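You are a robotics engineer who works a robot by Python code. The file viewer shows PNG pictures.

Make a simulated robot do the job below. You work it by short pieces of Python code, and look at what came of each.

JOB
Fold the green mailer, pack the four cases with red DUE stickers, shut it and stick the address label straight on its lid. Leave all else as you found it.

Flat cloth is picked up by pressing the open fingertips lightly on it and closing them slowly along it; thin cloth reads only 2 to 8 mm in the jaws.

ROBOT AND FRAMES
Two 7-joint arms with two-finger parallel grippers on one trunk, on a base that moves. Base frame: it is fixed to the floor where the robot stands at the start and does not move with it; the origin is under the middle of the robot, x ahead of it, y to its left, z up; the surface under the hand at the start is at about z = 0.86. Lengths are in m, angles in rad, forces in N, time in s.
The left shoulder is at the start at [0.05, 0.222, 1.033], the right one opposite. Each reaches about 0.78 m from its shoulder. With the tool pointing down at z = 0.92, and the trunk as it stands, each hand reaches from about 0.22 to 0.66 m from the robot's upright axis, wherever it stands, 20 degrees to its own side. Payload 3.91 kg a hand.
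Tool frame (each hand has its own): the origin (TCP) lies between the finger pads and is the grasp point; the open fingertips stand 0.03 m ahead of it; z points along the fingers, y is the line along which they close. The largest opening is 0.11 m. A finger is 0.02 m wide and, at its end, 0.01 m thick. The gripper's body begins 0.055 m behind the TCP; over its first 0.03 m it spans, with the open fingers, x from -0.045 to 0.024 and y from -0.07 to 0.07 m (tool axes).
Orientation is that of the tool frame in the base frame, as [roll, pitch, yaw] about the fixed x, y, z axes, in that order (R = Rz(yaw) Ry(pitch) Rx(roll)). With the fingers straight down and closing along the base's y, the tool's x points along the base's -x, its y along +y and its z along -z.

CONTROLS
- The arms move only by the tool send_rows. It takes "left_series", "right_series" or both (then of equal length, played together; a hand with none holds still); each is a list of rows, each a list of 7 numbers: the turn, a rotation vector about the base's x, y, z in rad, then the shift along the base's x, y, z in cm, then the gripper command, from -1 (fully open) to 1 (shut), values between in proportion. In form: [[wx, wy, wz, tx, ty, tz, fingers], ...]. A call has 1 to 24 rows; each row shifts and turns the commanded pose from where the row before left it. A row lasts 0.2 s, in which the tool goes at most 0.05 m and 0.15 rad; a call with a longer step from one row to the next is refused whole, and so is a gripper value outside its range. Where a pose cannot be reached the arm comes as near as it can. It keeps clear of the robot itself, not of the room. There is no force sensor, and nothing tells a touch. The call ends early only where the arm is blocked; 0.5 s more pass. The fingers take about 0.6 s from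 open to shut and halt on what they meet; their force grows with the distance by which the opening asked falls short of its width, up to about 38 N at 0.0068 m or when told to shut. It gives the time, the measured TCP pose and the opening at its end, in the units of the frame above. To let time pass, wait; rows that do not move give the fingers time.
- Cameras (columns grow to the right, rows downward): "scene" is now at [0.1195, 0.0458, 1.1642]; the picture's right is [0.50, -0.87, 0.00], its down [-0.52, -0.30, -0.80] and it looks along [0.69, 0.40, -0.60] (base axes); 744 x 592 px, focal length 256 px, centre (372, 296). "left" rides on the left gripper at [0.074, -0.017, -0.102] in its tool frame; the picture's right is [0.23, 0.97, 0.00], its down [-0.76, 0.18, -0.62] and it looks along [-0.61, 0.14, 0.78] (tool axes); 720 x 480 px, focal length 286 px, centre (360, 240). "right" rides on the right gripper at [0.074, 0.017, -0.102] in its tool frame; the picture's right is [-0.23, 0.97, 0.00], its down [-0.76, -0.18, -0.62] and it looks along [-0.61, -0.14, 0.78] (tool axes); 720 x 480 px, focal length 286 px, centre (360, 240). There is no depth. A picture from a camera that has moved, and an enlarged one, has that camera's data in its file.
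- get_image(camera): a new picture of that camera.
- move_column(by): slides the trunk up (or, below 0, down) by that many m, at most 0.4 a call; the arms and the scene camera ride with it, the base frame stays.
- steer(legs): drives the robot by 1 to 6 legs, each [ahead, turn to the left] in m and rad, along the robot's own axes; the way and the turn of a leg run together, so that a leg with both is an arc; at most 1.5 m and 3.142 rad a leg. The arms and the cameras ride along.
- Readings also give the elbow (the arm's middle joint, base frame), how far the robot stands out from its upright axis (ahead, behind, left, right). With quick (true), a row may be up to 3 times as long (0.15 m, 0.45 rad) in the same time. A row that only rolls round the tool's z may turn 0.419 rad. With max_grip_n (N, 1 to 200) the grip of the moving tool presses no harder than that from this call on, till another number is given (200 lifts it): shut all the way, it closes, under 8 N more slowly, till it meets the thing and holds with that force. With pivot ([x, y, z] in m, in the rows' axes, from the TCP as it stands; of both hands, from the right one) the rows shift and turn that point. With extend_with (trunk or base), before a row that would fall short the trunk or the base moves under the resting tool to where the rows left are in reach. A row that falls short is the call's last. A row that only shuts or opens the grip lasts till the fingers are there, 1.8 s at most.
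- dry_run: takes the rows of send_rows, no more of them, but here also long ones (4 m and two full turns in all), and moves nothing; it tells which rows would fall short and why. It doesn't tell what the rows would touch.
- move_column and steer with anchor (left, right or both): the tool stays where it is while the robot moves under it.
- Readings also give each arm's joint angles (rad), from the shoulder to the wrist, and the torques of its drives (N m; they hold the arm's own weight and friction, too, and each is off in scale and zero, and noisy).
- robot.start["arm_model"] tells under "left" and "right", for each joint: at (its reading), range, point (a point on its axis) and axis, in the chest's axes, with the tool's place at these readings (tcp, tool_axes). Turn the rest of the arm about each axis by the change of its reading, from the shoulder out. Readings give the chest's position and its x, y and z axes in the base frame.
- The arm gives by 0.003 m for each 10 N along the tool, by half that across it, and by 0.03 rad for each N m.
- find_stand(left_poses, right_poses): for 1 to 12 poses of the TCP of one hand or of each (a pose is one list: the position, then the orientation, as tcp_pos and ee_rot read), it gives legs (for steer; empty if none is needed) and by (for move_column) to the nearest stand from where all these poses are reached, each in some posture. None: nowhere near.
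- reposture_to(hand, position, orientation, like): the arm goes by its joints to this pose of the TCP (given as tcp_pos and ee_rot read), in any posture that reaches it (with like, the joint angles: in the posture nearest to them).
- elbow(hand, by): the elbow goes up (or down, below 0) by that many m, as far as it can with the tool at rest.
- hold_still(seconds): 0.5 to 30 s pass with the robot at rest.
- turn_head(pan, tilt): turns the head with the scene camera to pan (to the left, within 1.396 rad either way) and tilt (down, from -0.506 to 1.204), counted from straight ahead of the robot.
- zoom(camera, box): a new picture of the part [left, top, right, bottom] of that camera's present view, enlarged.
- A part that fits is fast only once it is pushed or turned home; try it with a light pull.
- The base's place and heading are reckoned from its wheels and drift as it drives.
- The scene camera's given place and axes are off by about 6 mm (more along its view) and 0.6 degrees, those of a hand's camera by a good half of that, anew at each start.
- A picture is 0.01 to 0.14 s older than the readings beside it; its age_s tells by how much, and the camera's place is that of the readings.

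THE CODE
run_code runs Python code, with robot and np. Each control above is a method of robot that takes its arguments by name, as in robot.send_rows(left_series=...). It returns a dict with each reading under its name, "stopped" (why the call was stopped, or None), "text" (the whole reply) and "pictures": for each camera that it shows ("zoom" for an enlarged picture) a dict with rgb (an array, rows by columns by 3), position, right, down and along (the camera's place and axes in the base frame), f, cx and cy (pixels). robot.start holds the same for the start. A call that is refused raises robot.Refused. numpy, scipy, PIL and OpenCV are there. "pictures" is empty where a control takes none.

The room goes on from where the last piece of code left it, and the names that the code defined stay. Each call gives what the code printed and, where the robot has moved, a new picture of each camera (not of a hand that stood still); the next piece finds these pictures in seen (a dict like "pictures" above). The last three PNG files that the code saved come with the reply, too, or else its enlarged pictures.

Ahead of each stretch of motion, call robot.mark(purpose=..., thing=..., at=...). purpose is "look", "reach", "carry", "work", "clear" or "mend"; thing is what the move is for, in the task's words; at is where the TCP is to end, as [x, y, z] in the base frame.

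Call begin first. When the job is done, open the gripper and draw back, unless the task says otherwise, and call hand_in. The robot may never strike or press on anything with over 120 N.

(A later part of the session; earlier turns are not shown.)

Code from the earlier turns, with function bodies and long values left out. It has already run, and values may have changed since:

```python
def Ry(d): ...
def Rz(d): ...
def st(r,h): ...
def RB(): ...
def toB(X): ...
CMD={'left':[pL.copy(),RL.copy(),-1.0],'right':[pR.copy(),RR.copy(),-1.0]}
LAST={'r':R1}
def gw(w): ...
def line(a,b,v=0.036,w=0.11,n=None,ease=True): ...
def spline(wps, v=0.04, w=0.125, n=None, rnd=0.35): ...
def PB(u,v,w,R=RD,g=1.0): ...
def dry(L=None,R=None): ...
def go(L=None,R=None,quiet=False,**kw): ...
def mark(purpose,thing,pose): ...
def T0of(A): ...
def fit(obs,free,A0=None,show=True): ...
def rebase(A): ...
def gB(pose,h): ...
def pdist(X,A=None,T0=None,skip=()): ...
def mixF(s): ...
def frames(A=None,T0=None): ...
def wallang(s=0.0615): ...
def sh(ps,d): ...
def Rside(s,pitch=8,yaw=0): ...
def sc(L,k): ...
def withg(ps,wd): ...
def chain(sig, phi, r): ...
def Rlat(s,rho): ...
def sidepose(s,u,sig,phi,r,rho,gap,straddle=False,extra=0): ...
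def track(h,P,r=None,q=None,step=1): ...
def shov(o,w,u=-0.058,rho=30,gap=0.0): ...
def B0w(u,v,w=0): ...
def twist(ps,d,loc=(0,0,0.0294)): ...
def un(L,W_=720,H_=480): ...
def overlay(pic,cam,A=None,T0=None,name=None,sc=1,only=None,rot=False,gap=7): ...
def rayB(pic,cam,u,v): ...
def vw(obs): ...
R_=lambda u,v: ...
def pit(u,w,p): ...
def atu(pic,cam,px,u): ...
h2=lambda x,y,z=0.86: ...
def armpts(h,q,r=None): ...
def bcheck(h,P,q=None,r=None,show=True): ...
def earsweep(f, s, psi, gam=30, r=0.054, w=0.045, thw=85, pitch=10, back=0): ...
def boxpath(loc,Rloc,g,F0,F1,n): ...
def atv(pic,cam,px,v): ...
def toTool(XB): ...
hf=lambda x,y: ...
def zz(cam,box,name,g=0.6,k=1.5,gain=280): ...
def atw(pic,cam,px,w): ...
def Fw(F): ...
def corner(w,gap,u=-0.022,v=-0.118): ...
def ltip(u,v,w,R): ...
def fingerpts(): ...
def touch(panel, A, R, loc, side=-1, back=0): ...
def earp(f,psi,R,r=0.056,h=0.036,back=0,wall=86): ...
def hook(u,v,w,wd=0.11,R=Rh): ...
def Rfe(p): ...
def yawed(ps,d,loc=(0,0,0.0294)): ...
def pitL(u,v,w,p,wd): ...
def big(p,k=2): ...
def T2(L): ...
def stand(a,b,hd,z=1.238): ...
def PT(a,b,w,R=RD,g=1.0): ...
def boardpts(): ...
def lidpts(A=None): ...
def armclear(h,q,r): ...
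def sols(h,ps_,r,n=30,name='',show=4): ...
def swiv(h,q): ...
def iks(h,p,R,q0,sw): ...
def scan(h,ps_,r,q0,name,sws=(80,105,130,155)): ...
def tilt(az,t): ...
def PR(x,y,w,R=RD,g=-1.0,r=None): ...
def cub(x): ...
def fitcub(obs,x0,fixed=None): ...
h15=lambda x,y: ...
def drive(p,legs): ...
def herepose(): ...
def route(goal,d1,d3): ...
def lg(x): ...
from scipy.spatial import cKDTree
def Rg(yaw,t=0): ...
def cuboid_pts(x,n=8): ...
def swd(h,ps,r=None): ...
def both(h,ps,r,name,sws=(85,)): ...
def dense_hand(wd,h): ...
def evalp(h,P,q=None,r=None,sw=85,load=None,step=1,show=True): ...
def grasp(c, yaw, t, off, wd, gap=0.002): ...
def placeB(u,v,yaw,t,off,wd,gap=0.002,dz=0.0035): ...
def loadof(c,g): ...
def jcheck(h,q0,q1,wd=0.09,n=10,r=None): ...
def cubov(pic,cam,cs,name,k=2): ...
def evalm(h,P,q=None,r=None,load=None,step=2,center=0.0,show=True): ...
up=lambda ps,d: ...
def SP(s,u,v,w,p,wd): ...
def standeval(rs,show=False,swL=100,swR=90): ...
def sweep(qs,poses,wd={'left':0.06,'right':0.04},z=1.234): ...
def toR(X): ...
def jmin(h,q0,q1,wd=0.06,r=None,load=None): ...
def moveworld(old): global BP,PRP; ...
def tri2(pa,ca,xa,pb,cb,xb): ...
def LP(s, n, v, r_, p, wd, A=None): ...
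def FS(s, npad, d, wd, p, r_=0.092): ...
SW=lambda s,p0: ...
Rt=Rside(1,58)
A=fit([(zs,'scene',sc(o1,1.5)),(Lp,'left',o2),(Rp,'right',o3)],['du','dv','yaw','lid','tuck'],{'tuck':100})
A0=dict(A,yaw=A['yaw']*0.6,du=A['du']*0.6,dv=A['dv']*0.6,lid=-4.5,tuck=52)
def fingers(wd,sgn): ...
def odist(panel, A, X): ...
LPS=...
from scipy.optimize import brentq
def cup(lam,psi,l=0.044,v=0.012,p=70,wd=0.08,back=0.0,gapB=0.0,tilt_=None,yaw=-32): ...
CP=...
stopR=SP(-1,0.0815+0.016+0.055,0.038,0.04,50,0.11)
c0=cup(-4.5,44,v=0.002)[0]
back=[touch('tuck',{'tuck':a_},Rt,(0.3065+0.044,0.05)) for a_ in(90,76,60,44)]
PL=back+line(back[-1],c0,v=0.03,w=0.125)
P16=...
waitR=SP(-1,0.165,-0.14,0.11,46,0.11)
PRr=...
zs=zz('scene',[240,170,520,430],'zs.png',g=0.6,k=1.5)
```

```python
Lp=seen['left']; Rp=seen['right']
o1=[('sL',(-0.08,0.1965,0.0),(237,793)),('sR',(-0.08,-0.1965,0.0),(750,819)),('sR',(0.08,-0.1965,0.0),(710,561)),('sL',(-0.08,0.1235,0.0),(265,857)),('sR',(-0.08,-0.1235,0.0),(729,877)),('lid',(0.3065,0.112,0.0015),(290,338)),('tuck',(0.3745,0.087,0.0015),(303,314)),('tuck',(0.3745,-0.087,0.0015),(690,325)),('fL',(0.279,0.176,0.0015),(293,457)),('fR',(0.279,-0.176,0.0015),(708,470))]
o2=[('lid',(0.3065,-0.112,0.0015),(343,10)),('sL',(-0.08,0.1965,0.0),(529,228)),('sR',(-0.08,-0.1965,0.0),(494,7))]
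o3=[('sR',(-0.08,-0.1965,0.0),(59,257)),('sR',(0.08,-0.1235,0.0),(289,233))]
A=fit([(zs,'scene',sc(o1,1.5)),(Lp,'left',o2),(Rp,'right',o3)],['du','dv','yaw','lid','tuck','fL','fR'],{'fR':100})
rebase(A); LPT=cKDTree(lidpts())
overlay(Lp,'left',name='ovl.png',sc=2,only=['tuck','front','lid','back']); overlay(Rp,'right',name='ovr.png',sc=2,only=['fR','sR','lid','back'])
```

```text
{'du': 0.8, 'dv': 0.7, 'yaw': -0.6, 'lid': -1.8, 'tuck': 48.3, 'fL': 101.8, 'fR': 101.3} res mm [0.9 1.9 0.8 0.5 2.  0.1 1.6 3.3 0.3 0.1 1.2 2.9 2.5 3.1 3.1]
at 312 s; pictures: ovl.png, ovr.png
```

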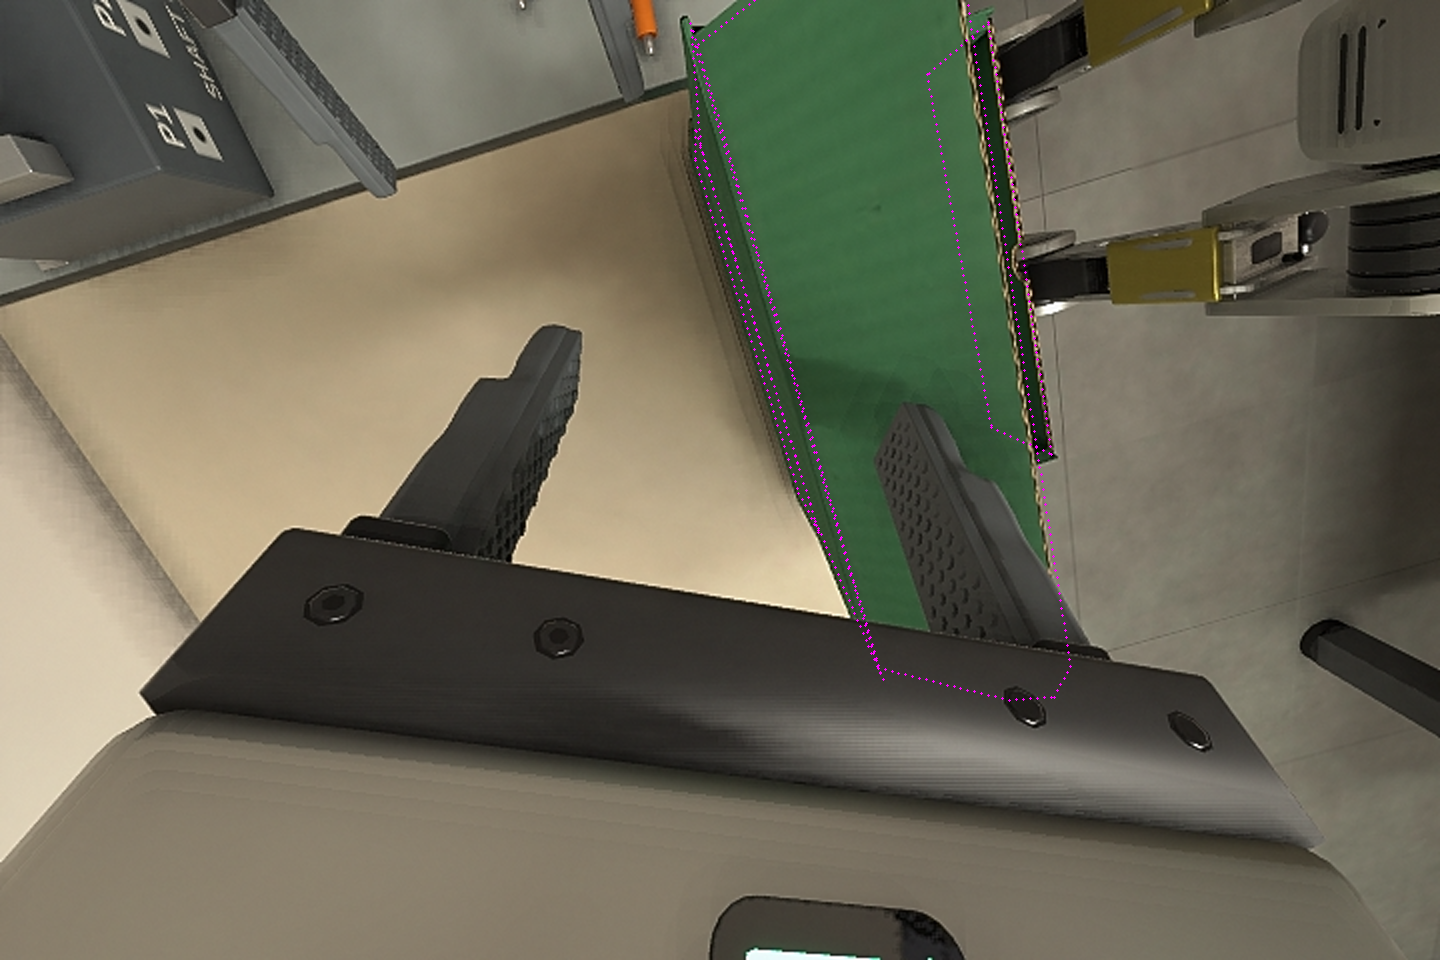

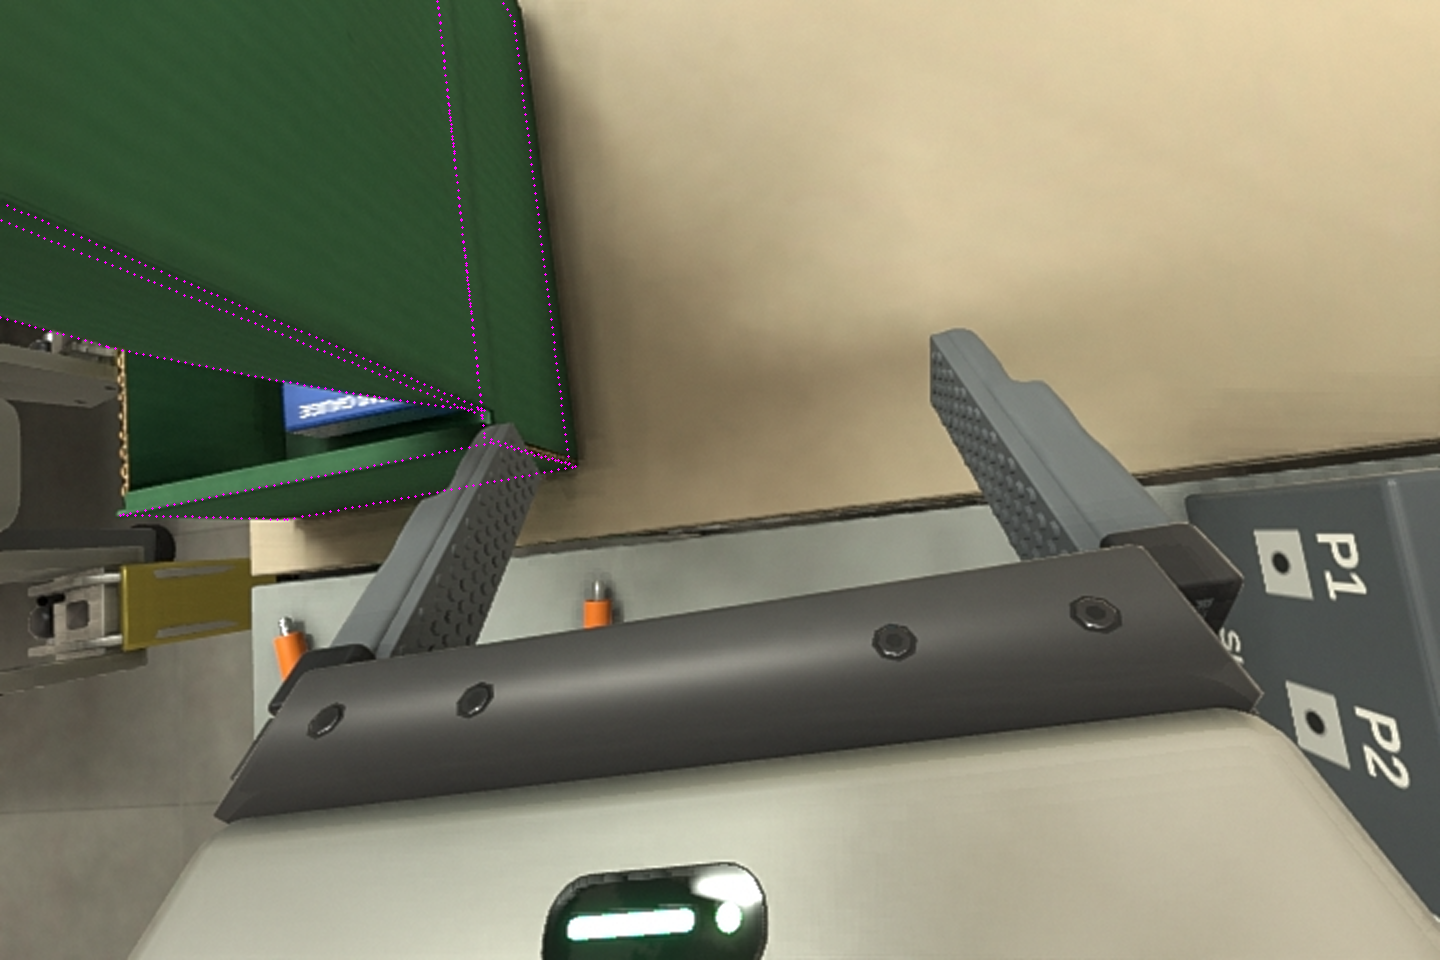

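```python
cp=lambda lam,psi,**k: cup(lam,psi,v=0.002,**k)[0]
L1=[cp(*x) for x in((-1,49),(4,50.5),(11,52),(18,53.5),(25,55),(32,56.5),(38,58),(43,60),(46,62),(48,65))]
L2=[cp(*x) for x in((50.5,72),(52.5,81),(54.5,90),(56.5,99),(58,106),(59,110))]
stopR=SP(-1,0.153,0.032,0.045,50,0.11)
R1=[CMD['right']]*3+spline([CMD['right'],SP(-1,0.163,-0.03,0.06,49,0.11),SP(-1,0.161,0.03,0.046,50,0.11)],v=0.04,n=6,rnd=0.2)+[stopR]
print(len(L1),len(R1))
for (lam,psi),a_,b_ in zip(((-1,49),(4,50.5),(11,52),(18,53.5),(25,55),(32,56.5),(38,58),(43,60),(46,62),(48,65)),L1,R1):
    X=toB(dense_hand(0.08,'left')@a_[1].T+a_[0]); Y=toB(dense_hand(0.11,'right')@b_[1].T+b_[0])
    print(lam,'hands %.3f'%np.min(np.linalg.norm(X[:,None]-Y[None],axis=-1)),pdist(gB(b_,'right'),{'lid':lam,'tuck':psi})[:2])
assert len(L1)==len(R1)
d=dry(L=L1+L2,R=R1)
```

```text
10 10
-1 hands 0.099 (0.028, 'fR')
4 hands 0.106 (0.03, 'lid')
11 hands 0.116 (0.034, 'lid')
18 hands 0.111 (0.026, 'back')
25 hands 0.109 (0.019, 'back')
32 hands 0.098 (0.015, 'lid')
38 hands 0.087 (0.011, 'back')
43 hands 0.081 (0.01, 'back')
46 hands 0.076 (0.009, 'back')
48 hands 0.070 (0.001, 'back')
every row is in reach
at 312 s; pictures: scene
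```

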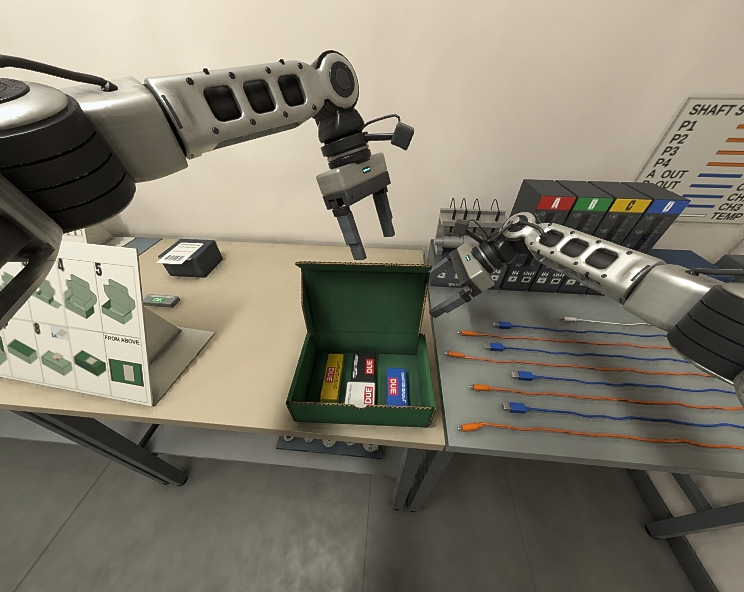

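```python
mark('work','lid of the green mailer (shut it)',L2[-1])
go(L=L1,R=R1)
zs=zz('scene',[250,250,490,440],'zs.png',g=0.6,k=1.5)
Rp=robot.get_image(camera='right')['pictures']['right']; overlay(Rp,'right',{'lid':48,'tuck':65},name='ovr.png',sc=2,only=['lid','back'])
```

```text
l B [-0.0358 -0.0112  0.2   ] err mm [-1.6  1.   1. ] rot [0.    0.    0.004] w 0.08 q [ 1.77  0.49 -1.78  1.83  1.98 -1.18  2.26] tq [9.17, -0.21, 9.27, -1.54, 0.03, 0.31, -0.1]
r B [0.1522 0.0125 0.0697] err mm [-0.8 -0.6  2.2] rot [ 0.006  0.001 -0.004] w 0.1101 q [ 1.25  0.11 -1.51  0.76 -1.15  1.   -1.18] tq [16.19, -0.9, 4.27, 1.49, 0.52, -0.27, -0.14]
at 315 s; pictures: scene, right, left, zs.png, ovr.png
```

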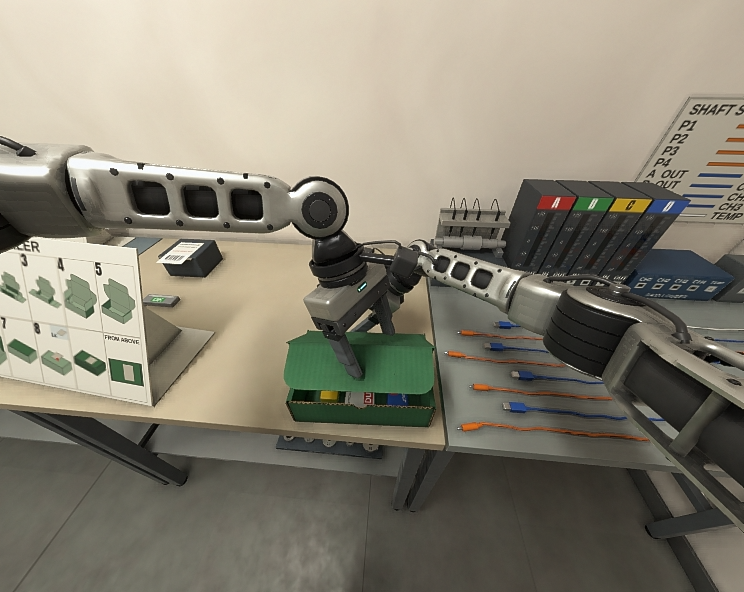

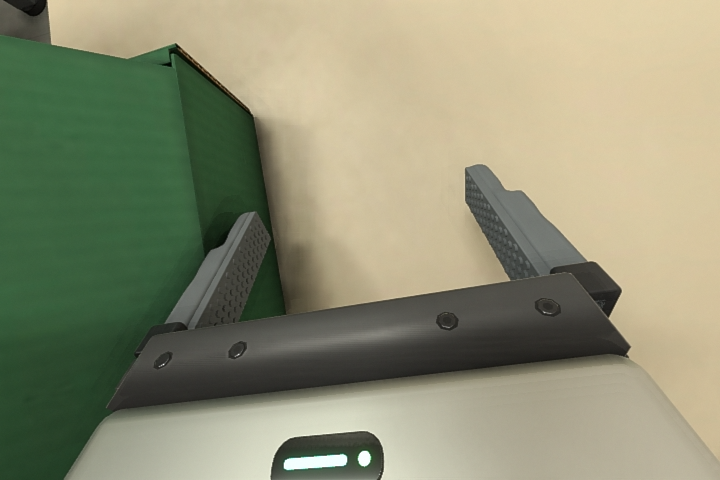

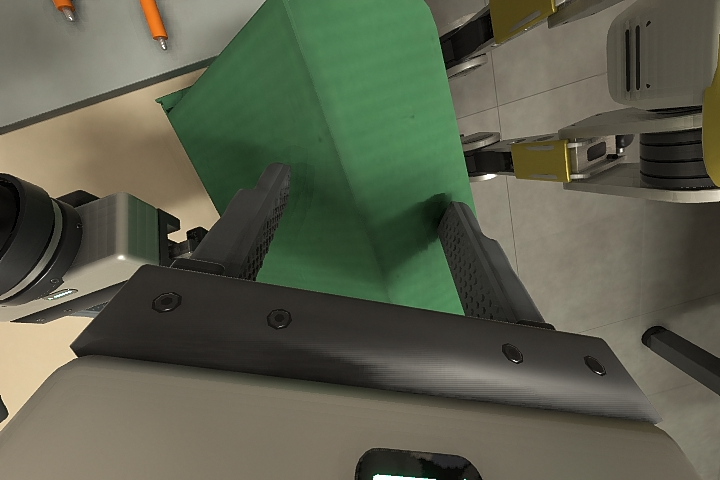

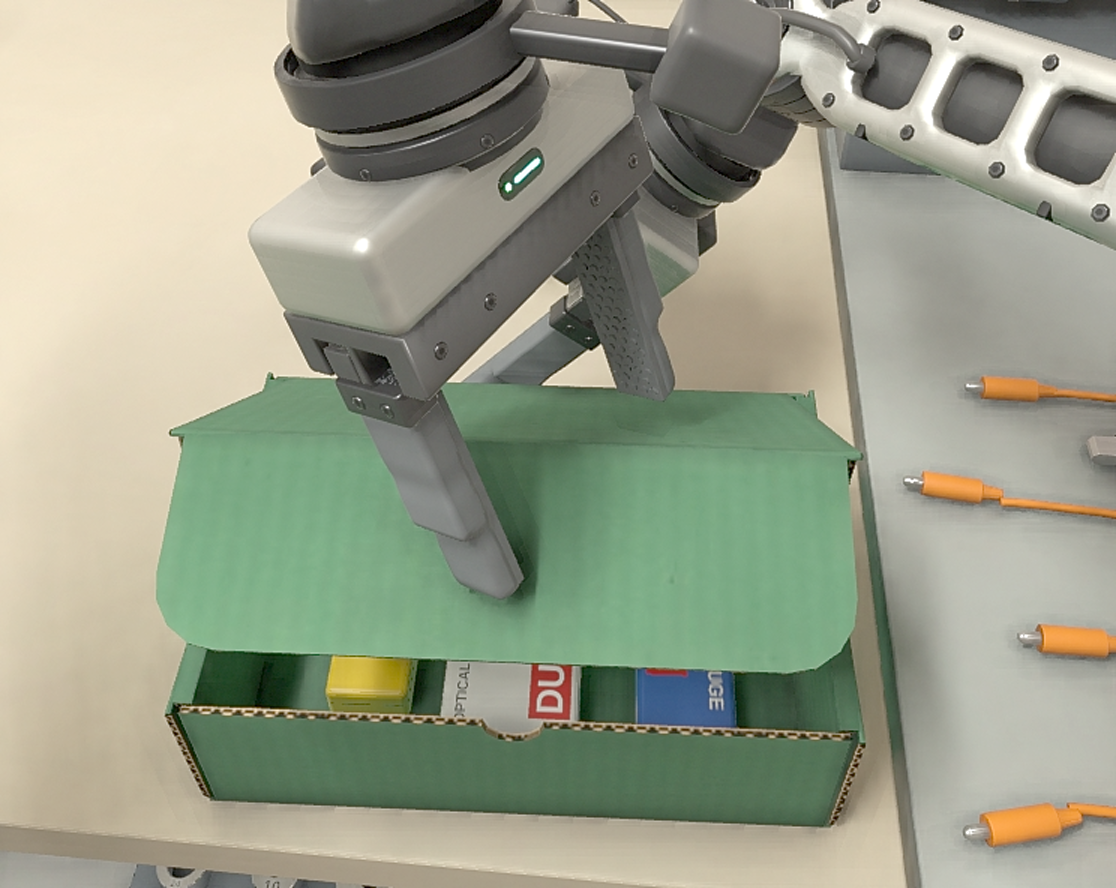

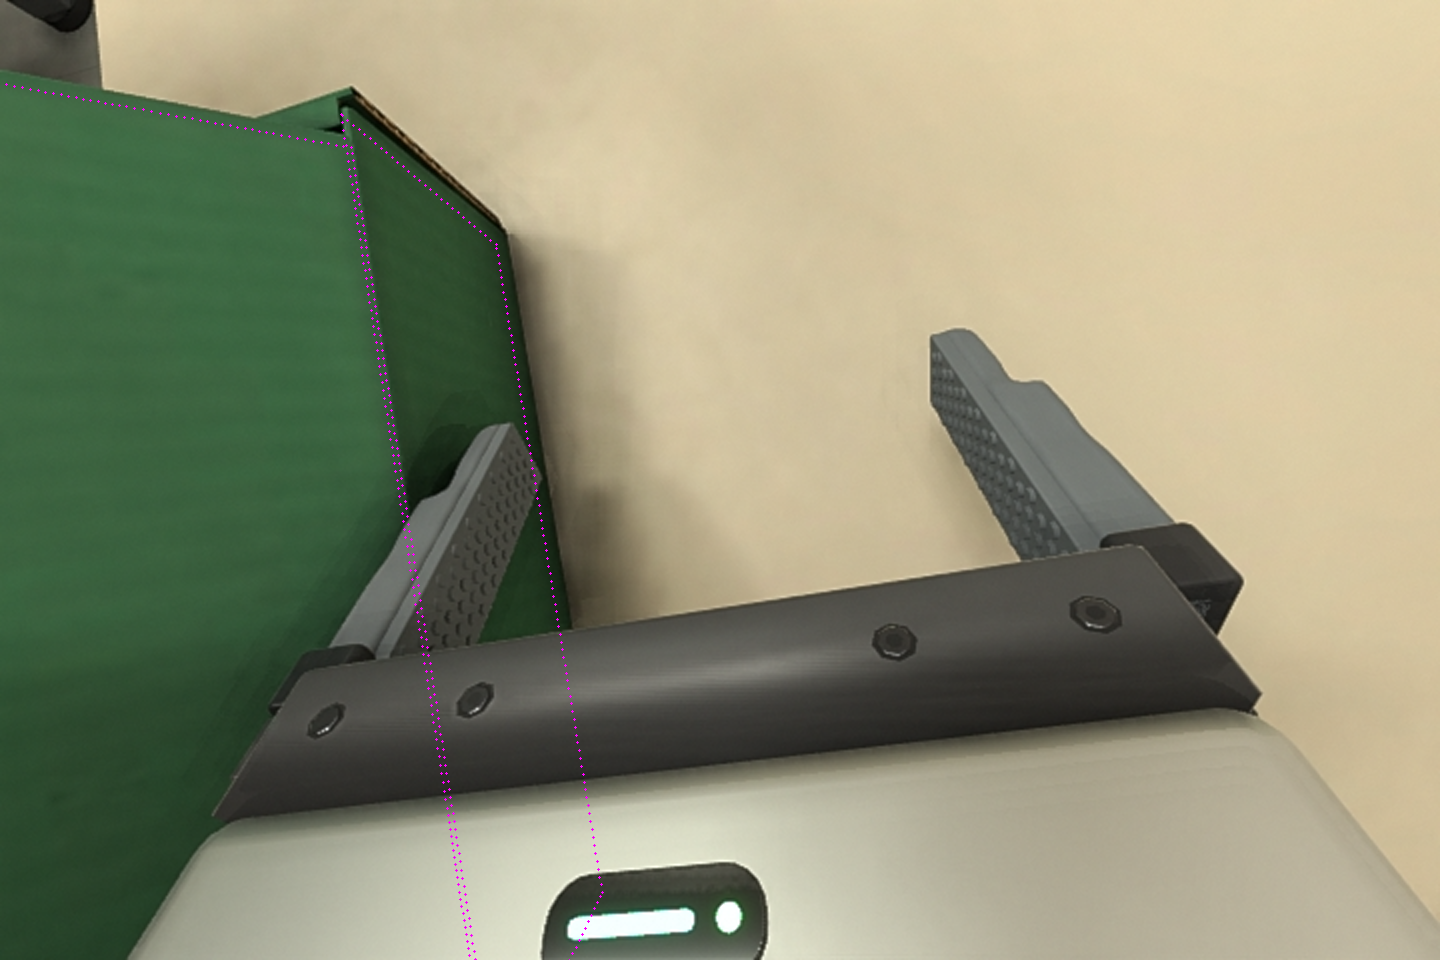

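```python
def where(A):
    p,R=st(LAST['r'],'left'); T0=T0of(A); F=frames(A,T0); wd=LAST['r']['left_grip_width']
    for nm,sg,pan in(('A',1,'tuck'),('B',-1,'lid')):
        X=toB(fingers(wd,sg)@R.T+p); Y=(X-F[pan][:3,3])@F[pan][:3,:3]; i=np.argmin(-Y[:,2]); print(nm,'gap %.4f along %.4f'%(-Y[i,2],Y[i,0]-0.3065),np.round(X[i],4))
    tp=(F['tuck']@np.r_[0.3745,0,0,1])[:3]; fw=(F['front']@np.r_[-0.1525,0,0.003,1])[:3]; print('tuck tip outer',np.round(tp,4),'wall top inner',np.round(fw,4))
o1=[('sL',(-0.08,0.1965,0.0),(165,715)),('sR',(-0.08,-0.1965,0.0),(866,742)),('sR',(0.08,-0.1965,0.0),(815,392)),('sL',(0.08,0.1965,0.0),(268,375)),('sL',(-0.08,0.1235,0.0),(207,796)),('sR',(-0.08,-0.1235,0.0),(834,823)),('lid',(0.3065,0.112,0.0015),(170,433)),('lid',(0.3065,-0.112,0.0015),(862,457)),('tuck',(0.3745,0.087,0.0),(218,650)),('tuck',(0.3745,-0.087,0.0),(788,671))]
A=fit([(zs,'scene',sc(o1,1.5))],['du','dv','yaw','lid','tuck'],{'lid':48,'tuck':65}); where(A)
```

```text
{'du': -0.5, 'dv': -0.4, 'yaw': 0.0, 'lid': 49.1, 'tuck': 66.4} res mm [1.  0.5 0.8 0.3 1.1 1.  2.2 1.6 0.6 1.1]
A gap 0.0042 along 0.0361 [-0.0702  0.0093  0.169 ]
B gap 0.0117 along -0.0189 [-0.012  -0.0488  0.1758]
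tuck tip outer [-0.0975 -0.0005  0.152 ] wall top inner [-0.0782 -0.0005  0.0755]
at 315 s; pictures: none, as the robot has not moved
```

```python
go(L=L2)
zs=zz('scene',[270,300,460,450],'zs.png',g=0.6,k=1.5)
```

```text
l B [-0.0357 -0.0116  0.1495] err mm [-3.   0.7 -1.2] rot [0.004 0.015 0.006] w 0.0805 q [ 1.73  0.48 -1.88  1.92  1.71 -1.02  2.38] tq [9.67, 0.06, 9.06, -3.01, -1.47, 0.49, -0.16]
r B [0.1523 0.0121 0.0701] err mm [-0.7 -1.   2.6] rot [ 0.004  0.002 -0.002] w 0.1096 q [ 1.25  0.11 -1.51  0.76 -1.15  1.   -1.18] tq [16.11, -2.26, 4.15, 1.76, 0.58, 0.04, -0.11]
at 316 s; pictures: scene, left, zs.png
```

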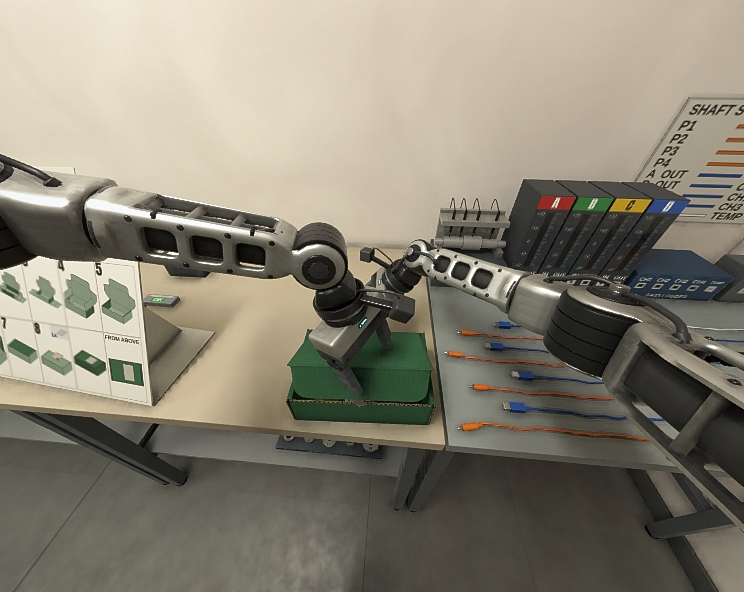

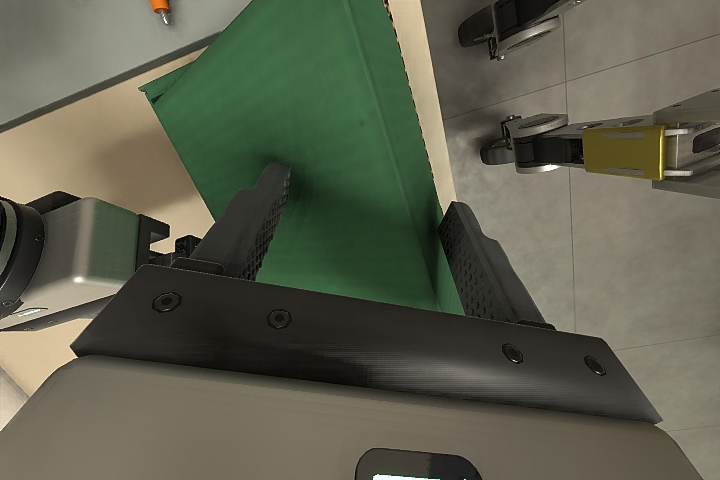

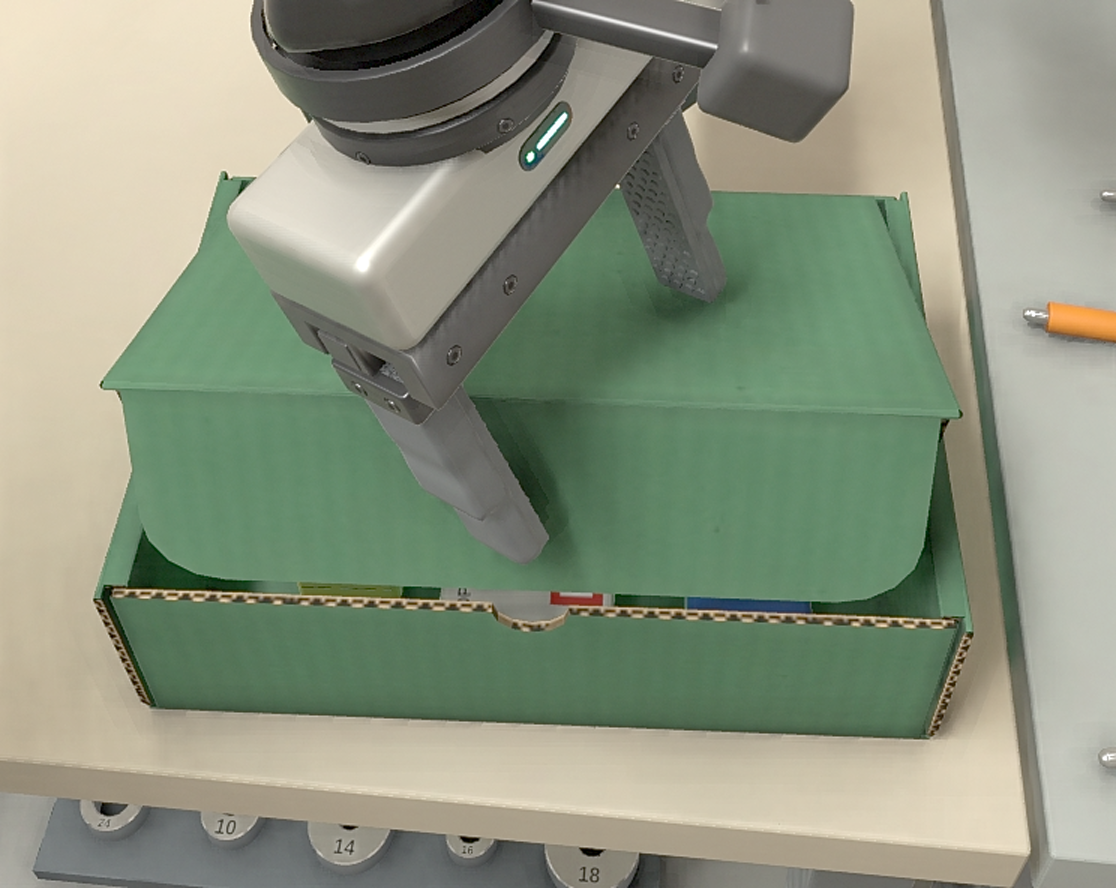

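```python
Lp=seen['left']
o1=[('sL',(-0.08,0.1965,0.0),(94,599)),('sR',(-0.08,-0.1965,0.0),(973,632)),('sR',(0.08,-0.1965,0.0),(907,193)),('sL',(0.08,0.1965,0.0),(221,174)),('sL',(-0.08,0.1235,0.0),(146,704)),('sR',(-0.08,-0.1235,0.0),(934,735)),('lid',(0.3065,0.112,0.0015),(102,385)),('lid',(0.3065,-0.112,0.0015),(961,414)),('tuck',(0.3745,0.087,0.0),(215,578)),('tuck',(0.3745,-0.087,0.0),(850,601)),('front',(-0.1525,0.12,0.0015),(112,593)),('front',(-0.1525,-0.12,0.0015),(955,623))]
A=fit([(zs,'scene',sc(o1,1.5))],['du','dv','yaw','lid','tuck','front'],{'lid':59,'tuck':105}); where(A)
zl=zz('left',[300,0,570,330],'zl.png',g=0.7,k=2)
overlay(zl,'left',A,T0of(A),name='ovl.png',sc=2,only=['tuck','front'],gap=14)
```

```text
{'du': 2.6, 'dv': 0.1, 'yaw': 0.3, 'lid': 63.5, 'tuck': 101.5, 'front': 89.7} res mm [0.5 0.6 0.6 0.1 0.9 0.8 2.  1.6 2.9 3.  0.3 0.2]
A gap -0.0000 along 0.0351 [-0.0651  0.0092  0.1136]
B gap 0.0038 along -0.0485 [-0.0082 -0.0492  0.1291]
tuck tip outer [-0.0742 -0.0003  0.082 ] wall top inner [-0.0747 -0.0003  0.0755]
at 316 s; pictures: zl.png, ovl.png
```

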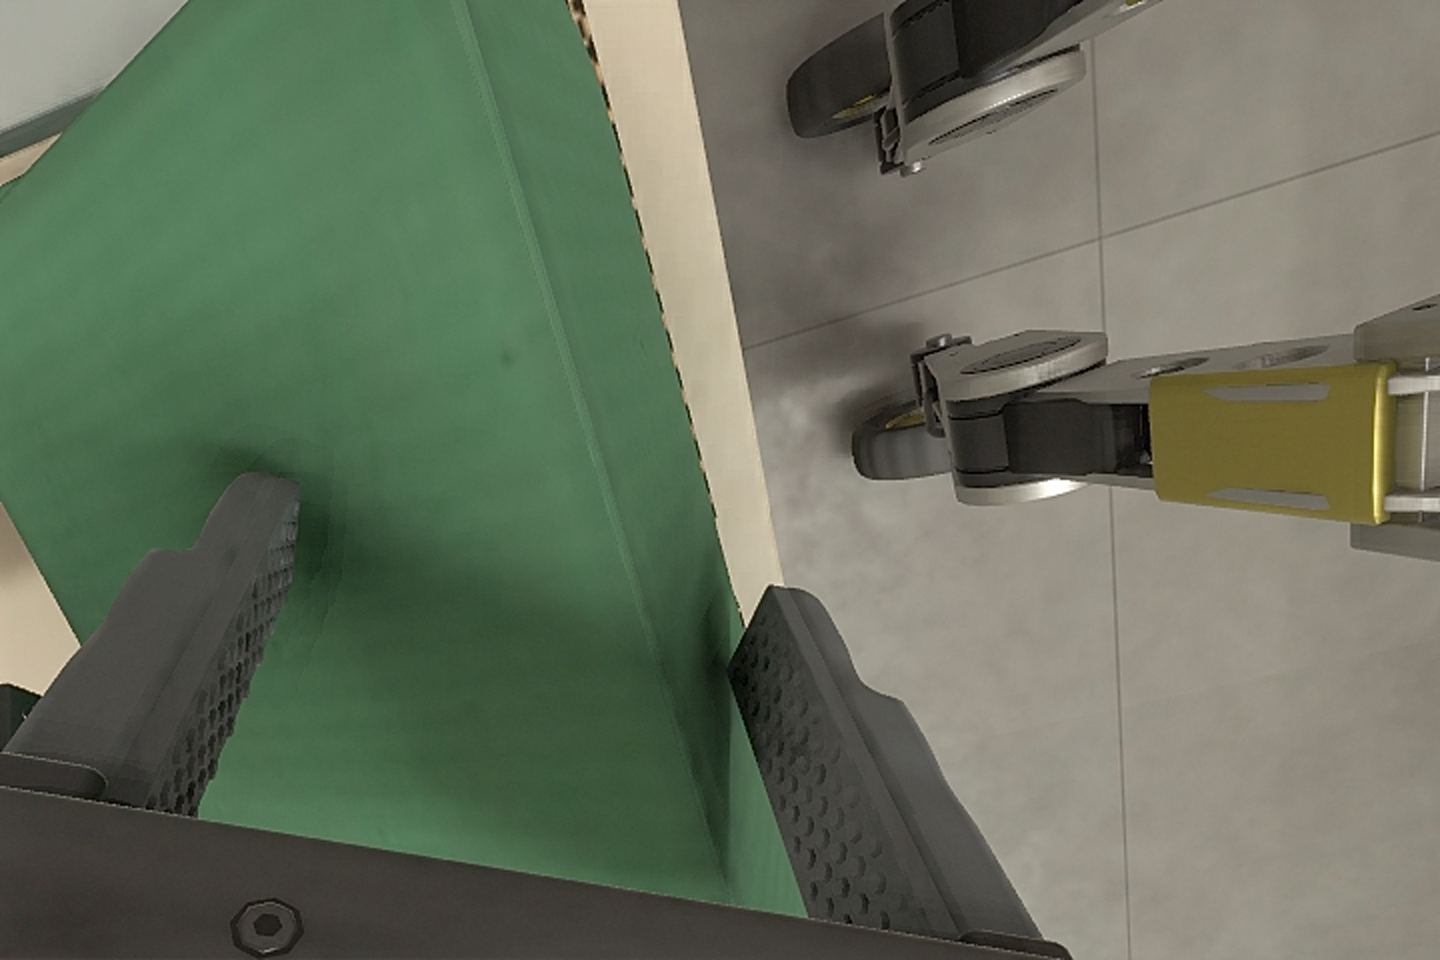

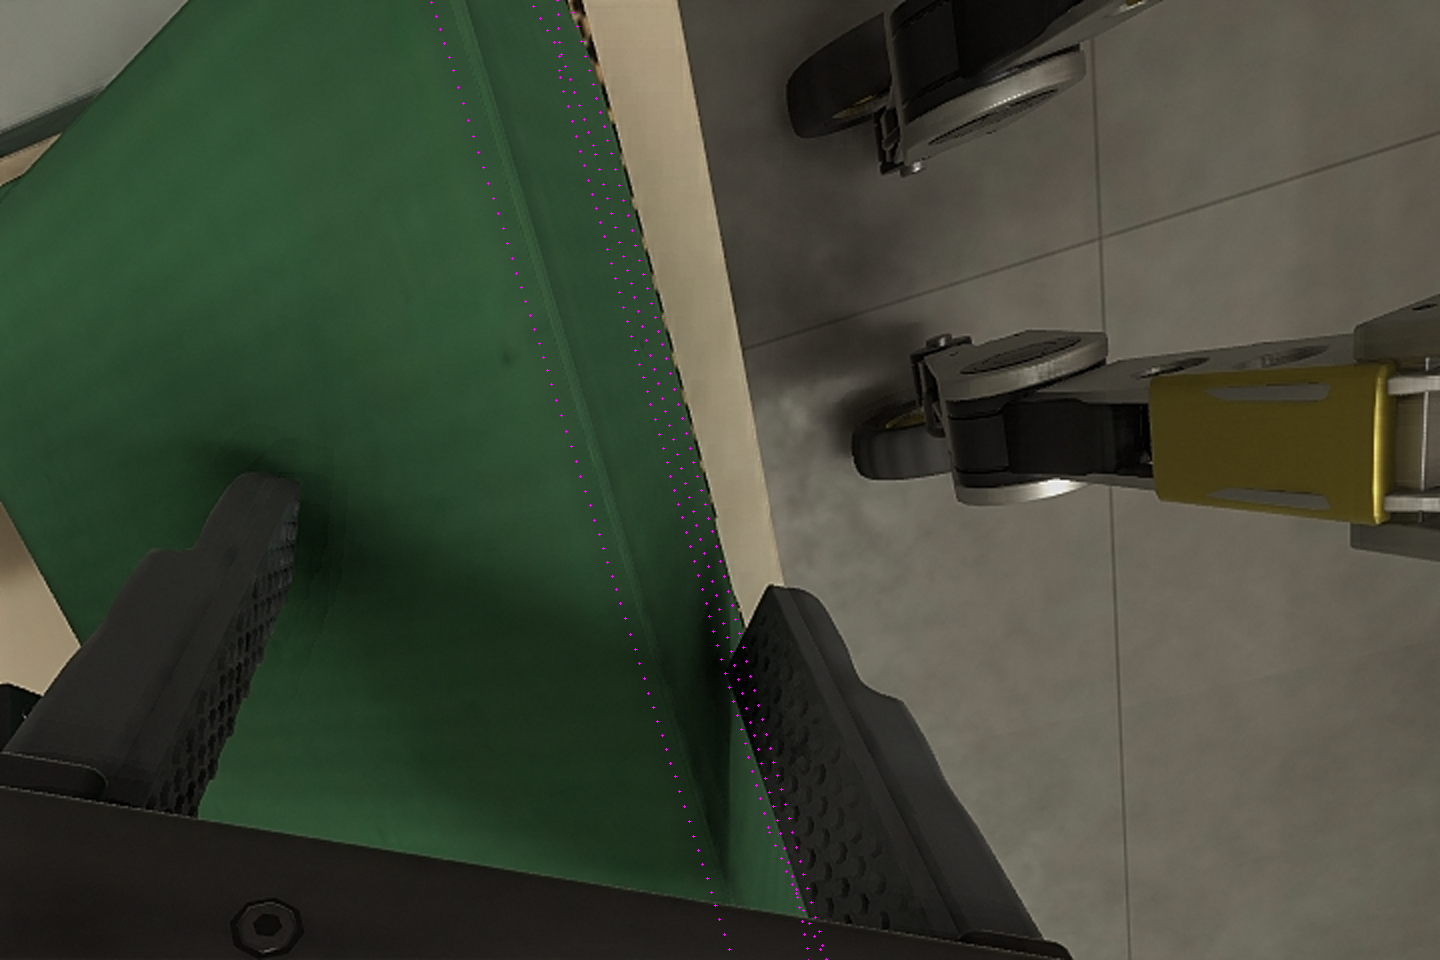

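```python
rebase(A); c=CMD['left']
go(L=[sh(c,[0.0025,0,-0.0002]),sh(c,[0.0048,0,-0.0005])])
zs=zz('scene',[270,300,460,450],'zs.png',g=0.6,k=1.5)
zl=zz('left',[300,0,570,330],'zl.png',g=0.7,k=1.5)
```

```text
l B [-0.0351 -0.0113  0.1501] err mm [-4.6  0.9 -0.1] rot [0.006 0.017 0.005] w 0.0805 q [ 1.72  0.48 -1.88  1.91  1.72 -1.03  2.36] tq [10.39, 0.89, 9.79, -2.46, -1.19, 0.31, -0.21]
r B [0.1498 0.0114 0.0701] err mm [-0.6 -0.9  2.6] rot [ 0.004  0.002 -0.002] w 0.1095 q [ 1.25  0.11 -1.51  0.76 -1.15  1.   -1.18] tq [16.03, -1.83, 3.96, 2.12, 0.69, 0.2, -0.1]
at 317 s; pictures: scene, left, zs.png, zl.png
```

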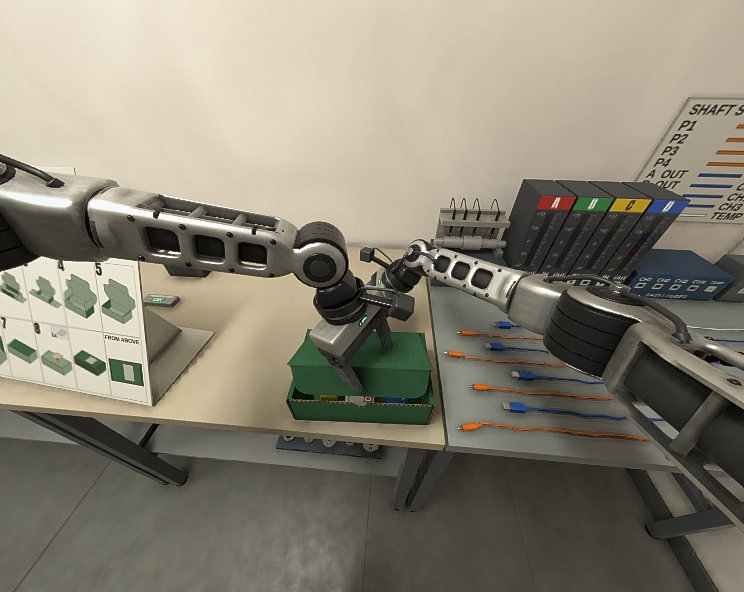

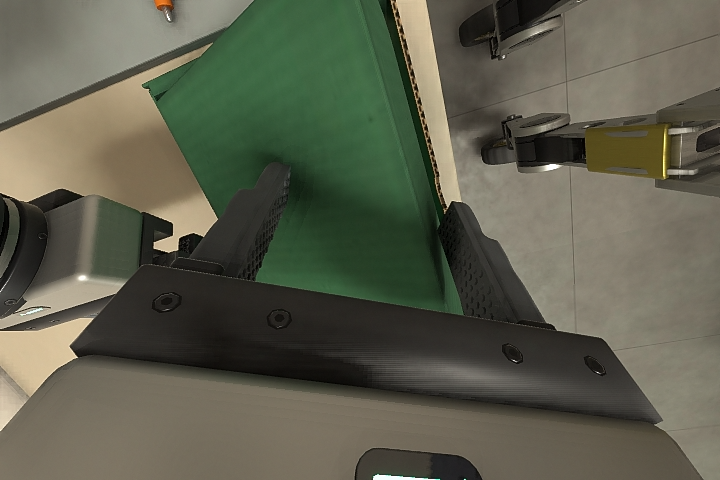

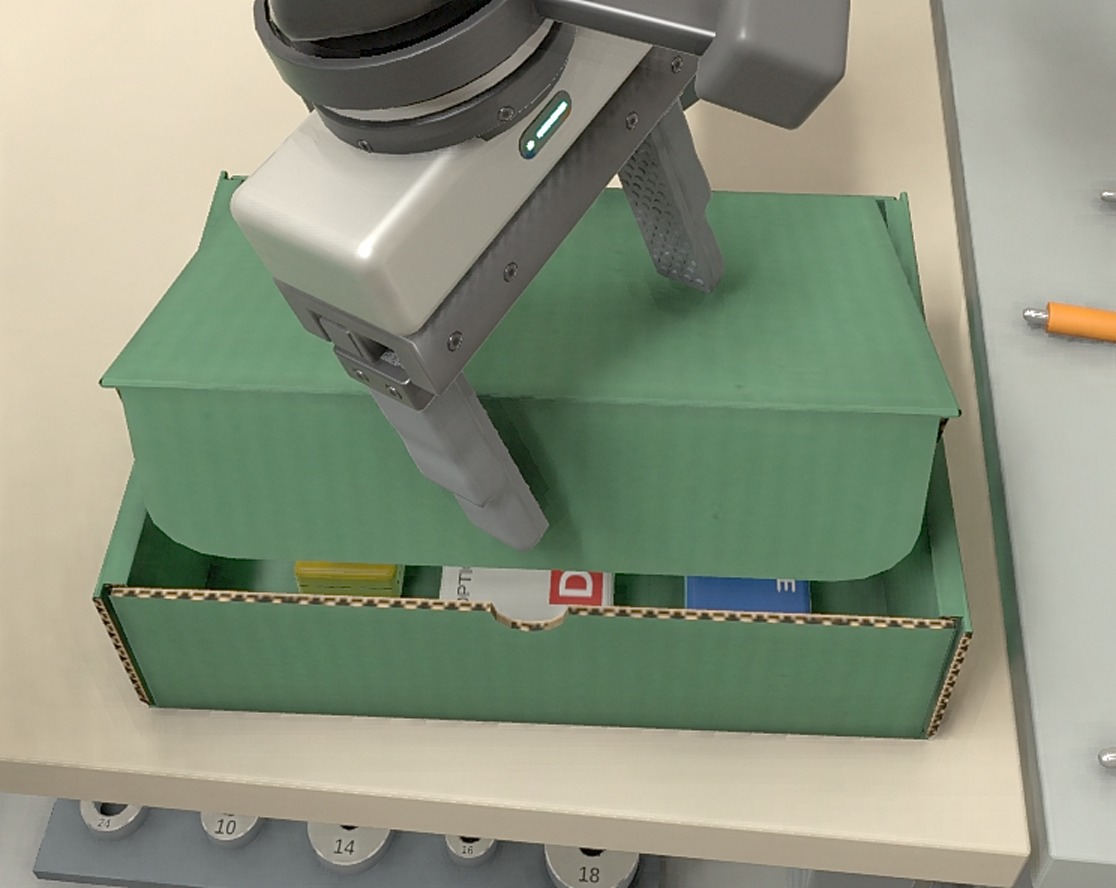

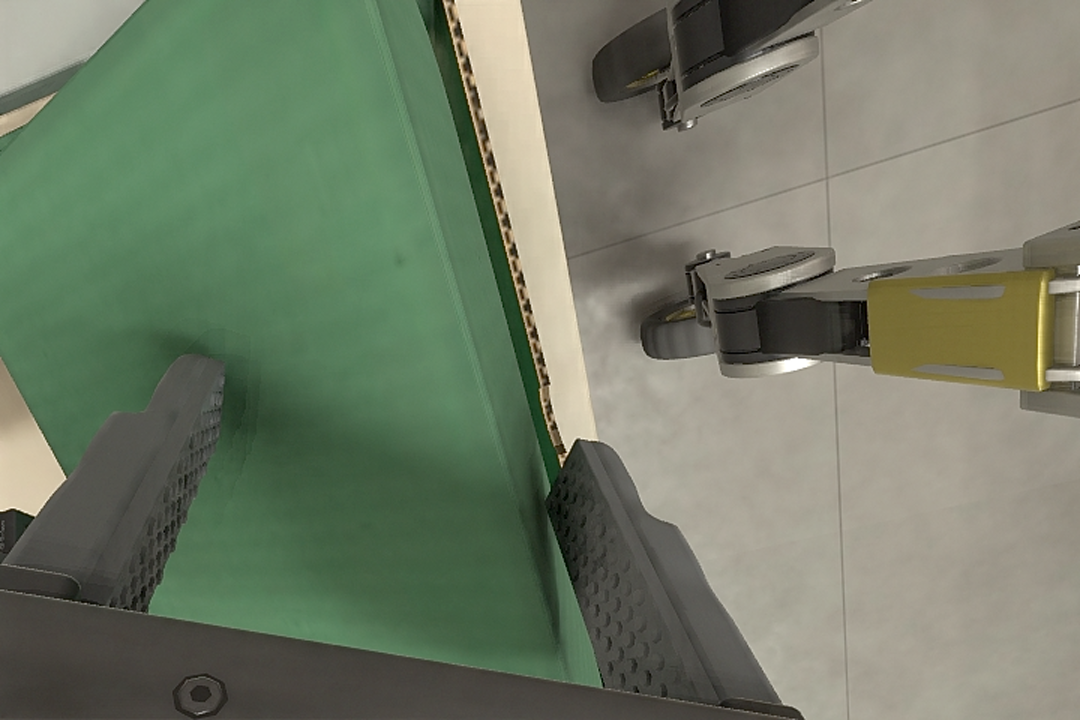

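```python
Hh=frames()['lid']@np.r_[0.1525,0,0.0015,1]; Hh=Hh[:3]; print('hinge',Hh)
def toBp(ps): return toB(ps[0]),RB().T@ps[1]
def rotH(ps,deg):
    o,R=toBp(ps); Q=Ry(-deg); return PB(*(Hh+Q@(o-Hh)),Q@R,ps[2])
c=CMD['left']; I1=[rotH(c,d_) for d_ in(2.5,5.5,8.5)]
def pressB(lam,t,wd,m,vB=-0.049,depth=0.0,p=70,yaw=-32):
    A={'lid':lam}; T=frames(A)['lid']; n=-T[:3,2]; E=(T@np.r_[0.3065-m,vB,0,1])[:3]; R=Ry(-t)@Rz(yaw)@Rside(1,p)
    o=E-R@np.array([0,-wd/2-0.003,0.0294]); d,x=odist('lid',A,fingers(wd,-1)@R.T+o); return PB(*(o-n*(d.min()+depth)),R,gw(wd))
o,R=toBp(I1[-1]); T=frames({'lid':72})['lid']; refB=(o+R@np.array([0,-0.043,0.0294])-T[:3,3])@T[:3,:3]; print('B ref on lid',np.round(refB-[0.3065,0,0],4),np.round(odist('lid',{'lid':72},fingers(0.08,-1)@R.T+o)[0].min(),4))
mB=0.3065-refB[0]-0.003; vB=refB[1]
I2=[pressB(lam,t,wd,mB,vB,dp) for lam,t,wd,dp in((72.5,17,0.088,0.0),(74,13,0.096,0.0),(77,8,0.10,0.0),(81,3,0.10,0.001),(85,-2,0.10,0.001),(88.5,-6,0.10,0.0015),(91,-8,0.10,0.002))]
for (lam,psi),ps in zip([(66,107),(69,107),(72,107),(72.5,104),(74,103),(77,101),(81,98),(85,94),(88.5,91),(91,88)],I1+I2):
    o,R=toBp(ps); wd=0.055*(1-ps[2]); XA=fingers(wd,1)@R.T+o
    print(lam,np.round(o,4),'A',np.round(XA[np.argmin(XA[:,2])],3),'A-front',pdist(XA,{'lid':lam,'tuck':psi},skip=[n for n in frames() if n!='front'])[0],'A-tuck',pdist(XA,{'lid':lam,'tuck':psi},skip=[n for n in frames() if n!='tuck'])[0],'hands %.3f'%np.min(np.linalg.norm((dense_hand(wd,'left')@ps[1].T+ps[0])[:,None]-(dense_hand(0.11,'right')@CMD['right'][1].T+CMD['right'][0])[None],axis=-1)))
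q=evalm('left',I1+I2,step=3); d=dry(L=I1+I2)
```

```text
hinge [0.08   0.     0.0755]
B ref on lid [-0.0628 -0.0437 -0.0103] 0.0084
66 [-0.0337 -0.0122  0.1453] A [-0.065  0.012  0.107] A-front 0.033 A-tuck 0.0 hands 0.060
69 [-0.0372 -0.0122  0.1393] A [-0.067  0.012  0.099] A-front 0.026 A-tuck 0.0 hands 0.063
72 [-0.0404 -0.0122  0.1331] A [-0.068  0.012  0.091] A-front 0.018 A-tuck 0.0 hands 0.065
72.5 [-0.0494 -0.0102  0.1249] A [-0.081  0.016  0.083] A-front 0.007 A-tuck 0.006 hands 0.070
74 [-0.0522 -0.0081  0.1247] A [-0.09   0.02   0.084] A-front 0.011 A-tuck 0.014 hands 0.068
77 [-0.0535 -0.007   0.124 ] A [-0.097  0.022  0.087] A-front 0.016 A-tuck 0.019 hands 0.067
81 [-0.0532 -0.007   0.1208] A [-0.099  0.022  0.087] A-front 0.018 A-tuck 0.02 hands 0.060
85 [-0.0519 -0.007   0.1183] A [-0.096  0.019  0.089] A-front 0.02 A-tuck 0.021 hands 0.053
88.5 [-0.0504 -0.007   0.1153] A [-0.096  0.019  0.089] A-front 0.021 A-tuck 0.022 hands 0.045
91 [-0.0496 -0.007   0.1125] A [-0.096  0.019  0.088] A-front 0.02 A-tuck 0.024 hands 0.041
 0 [0.489 0.013 0.146] [ 1.73  0.49 -1.9   1.95  1.63 -0.99  2.41] sw 105 m 0.56 e 0.000 | hand brd 0.317 lid 0.007 | arm 0.182 0.035
 3 [0.473 0.014 0.125] [ 1.72  0.49 -1.97  2.06  1.42 -0.93  2.58] sw 106 m 0.42 e 0.000 | hand brd 0.320 lid 0.007 | arm 0.180 0.055
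 6 [0.469 0.017 0.121] [ 1.67  0.49 -1.92  1.9   1.76 -0.99  2.32] sw 104 m 0.61 e 0.000 | hand brd 0.307 lid 0.017 | arm 0.170 0.015
 9 [0.473 0.017 0.113] [ 1.59  0.46 -1.88  1.73  1.97 -1.1   2.15] sw 102 m 0.69 e 0.000 | hand brd 0.296 lid 0.004 | arm 0.159 -0.026
n 10 min marg 0.42 maxerr 0.000 hand brd 0.296 lid 0.004 arm brd 0.159 lid -0.026
every row is in reach
at 317 s; pictures: scene
```

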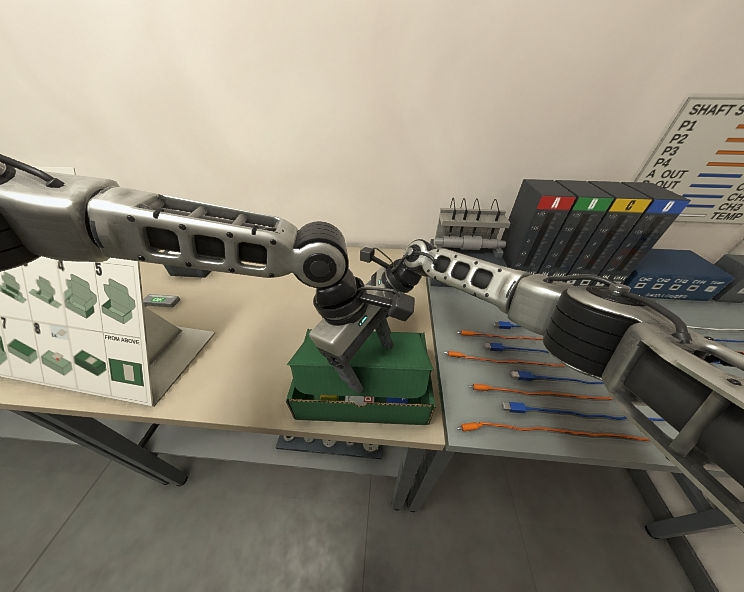

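```python
I2=[pressB(lam,t,wd,mB,vB,dp) for lam,t,wd,dp in((72,17,0.088,-0.003),(74,13,0.096,-0.001),(77,8,0.10,0.0),(81,3,0.10,0.001),(85,-2,0.10,0.001),(88.5,-6,0.10,0.0015),(91,-8,0.10,0.002))]
cr=CMD['right']; RR=[cr]*5+line(cr,sh(cr,[0.02,-0.05,0.06]),n=5)
mark('work','lid of the green mailer (shut it)',I2[-1])
go(L=I1+I2,R=RR)
zs=zz('scene',[270,300,460,450],'zs.png',g=0.6,k=1.5)
```

```text
l B [-0.0488 -0.0058  0.1128] err mm [0.8 1.2 0.3] rot [-0.001 -0.004 -0.   ] w 0.1005 q [ 1.59  0.46 -1.88  1.74  1.97 -1.1   2.15] tq [9.46, -1.11, 8.26, 1.45, 0.67, -0.05, 0.1]
r B [ 0.1705 -0.0385  0.1294] err mm [ 0.1 -0.9  1.9] rot [ 0.005  0.004 -0.002] w 0.1097 q [ 1.35  0.22 -1.47  0.81 -1.12  1.12 -1.18] tq [17.71, -1.15, 4.87, 1.24, 0.56, -0.17, -0.14]
at 319 s; pictures: scene, right, left, zs.png
```

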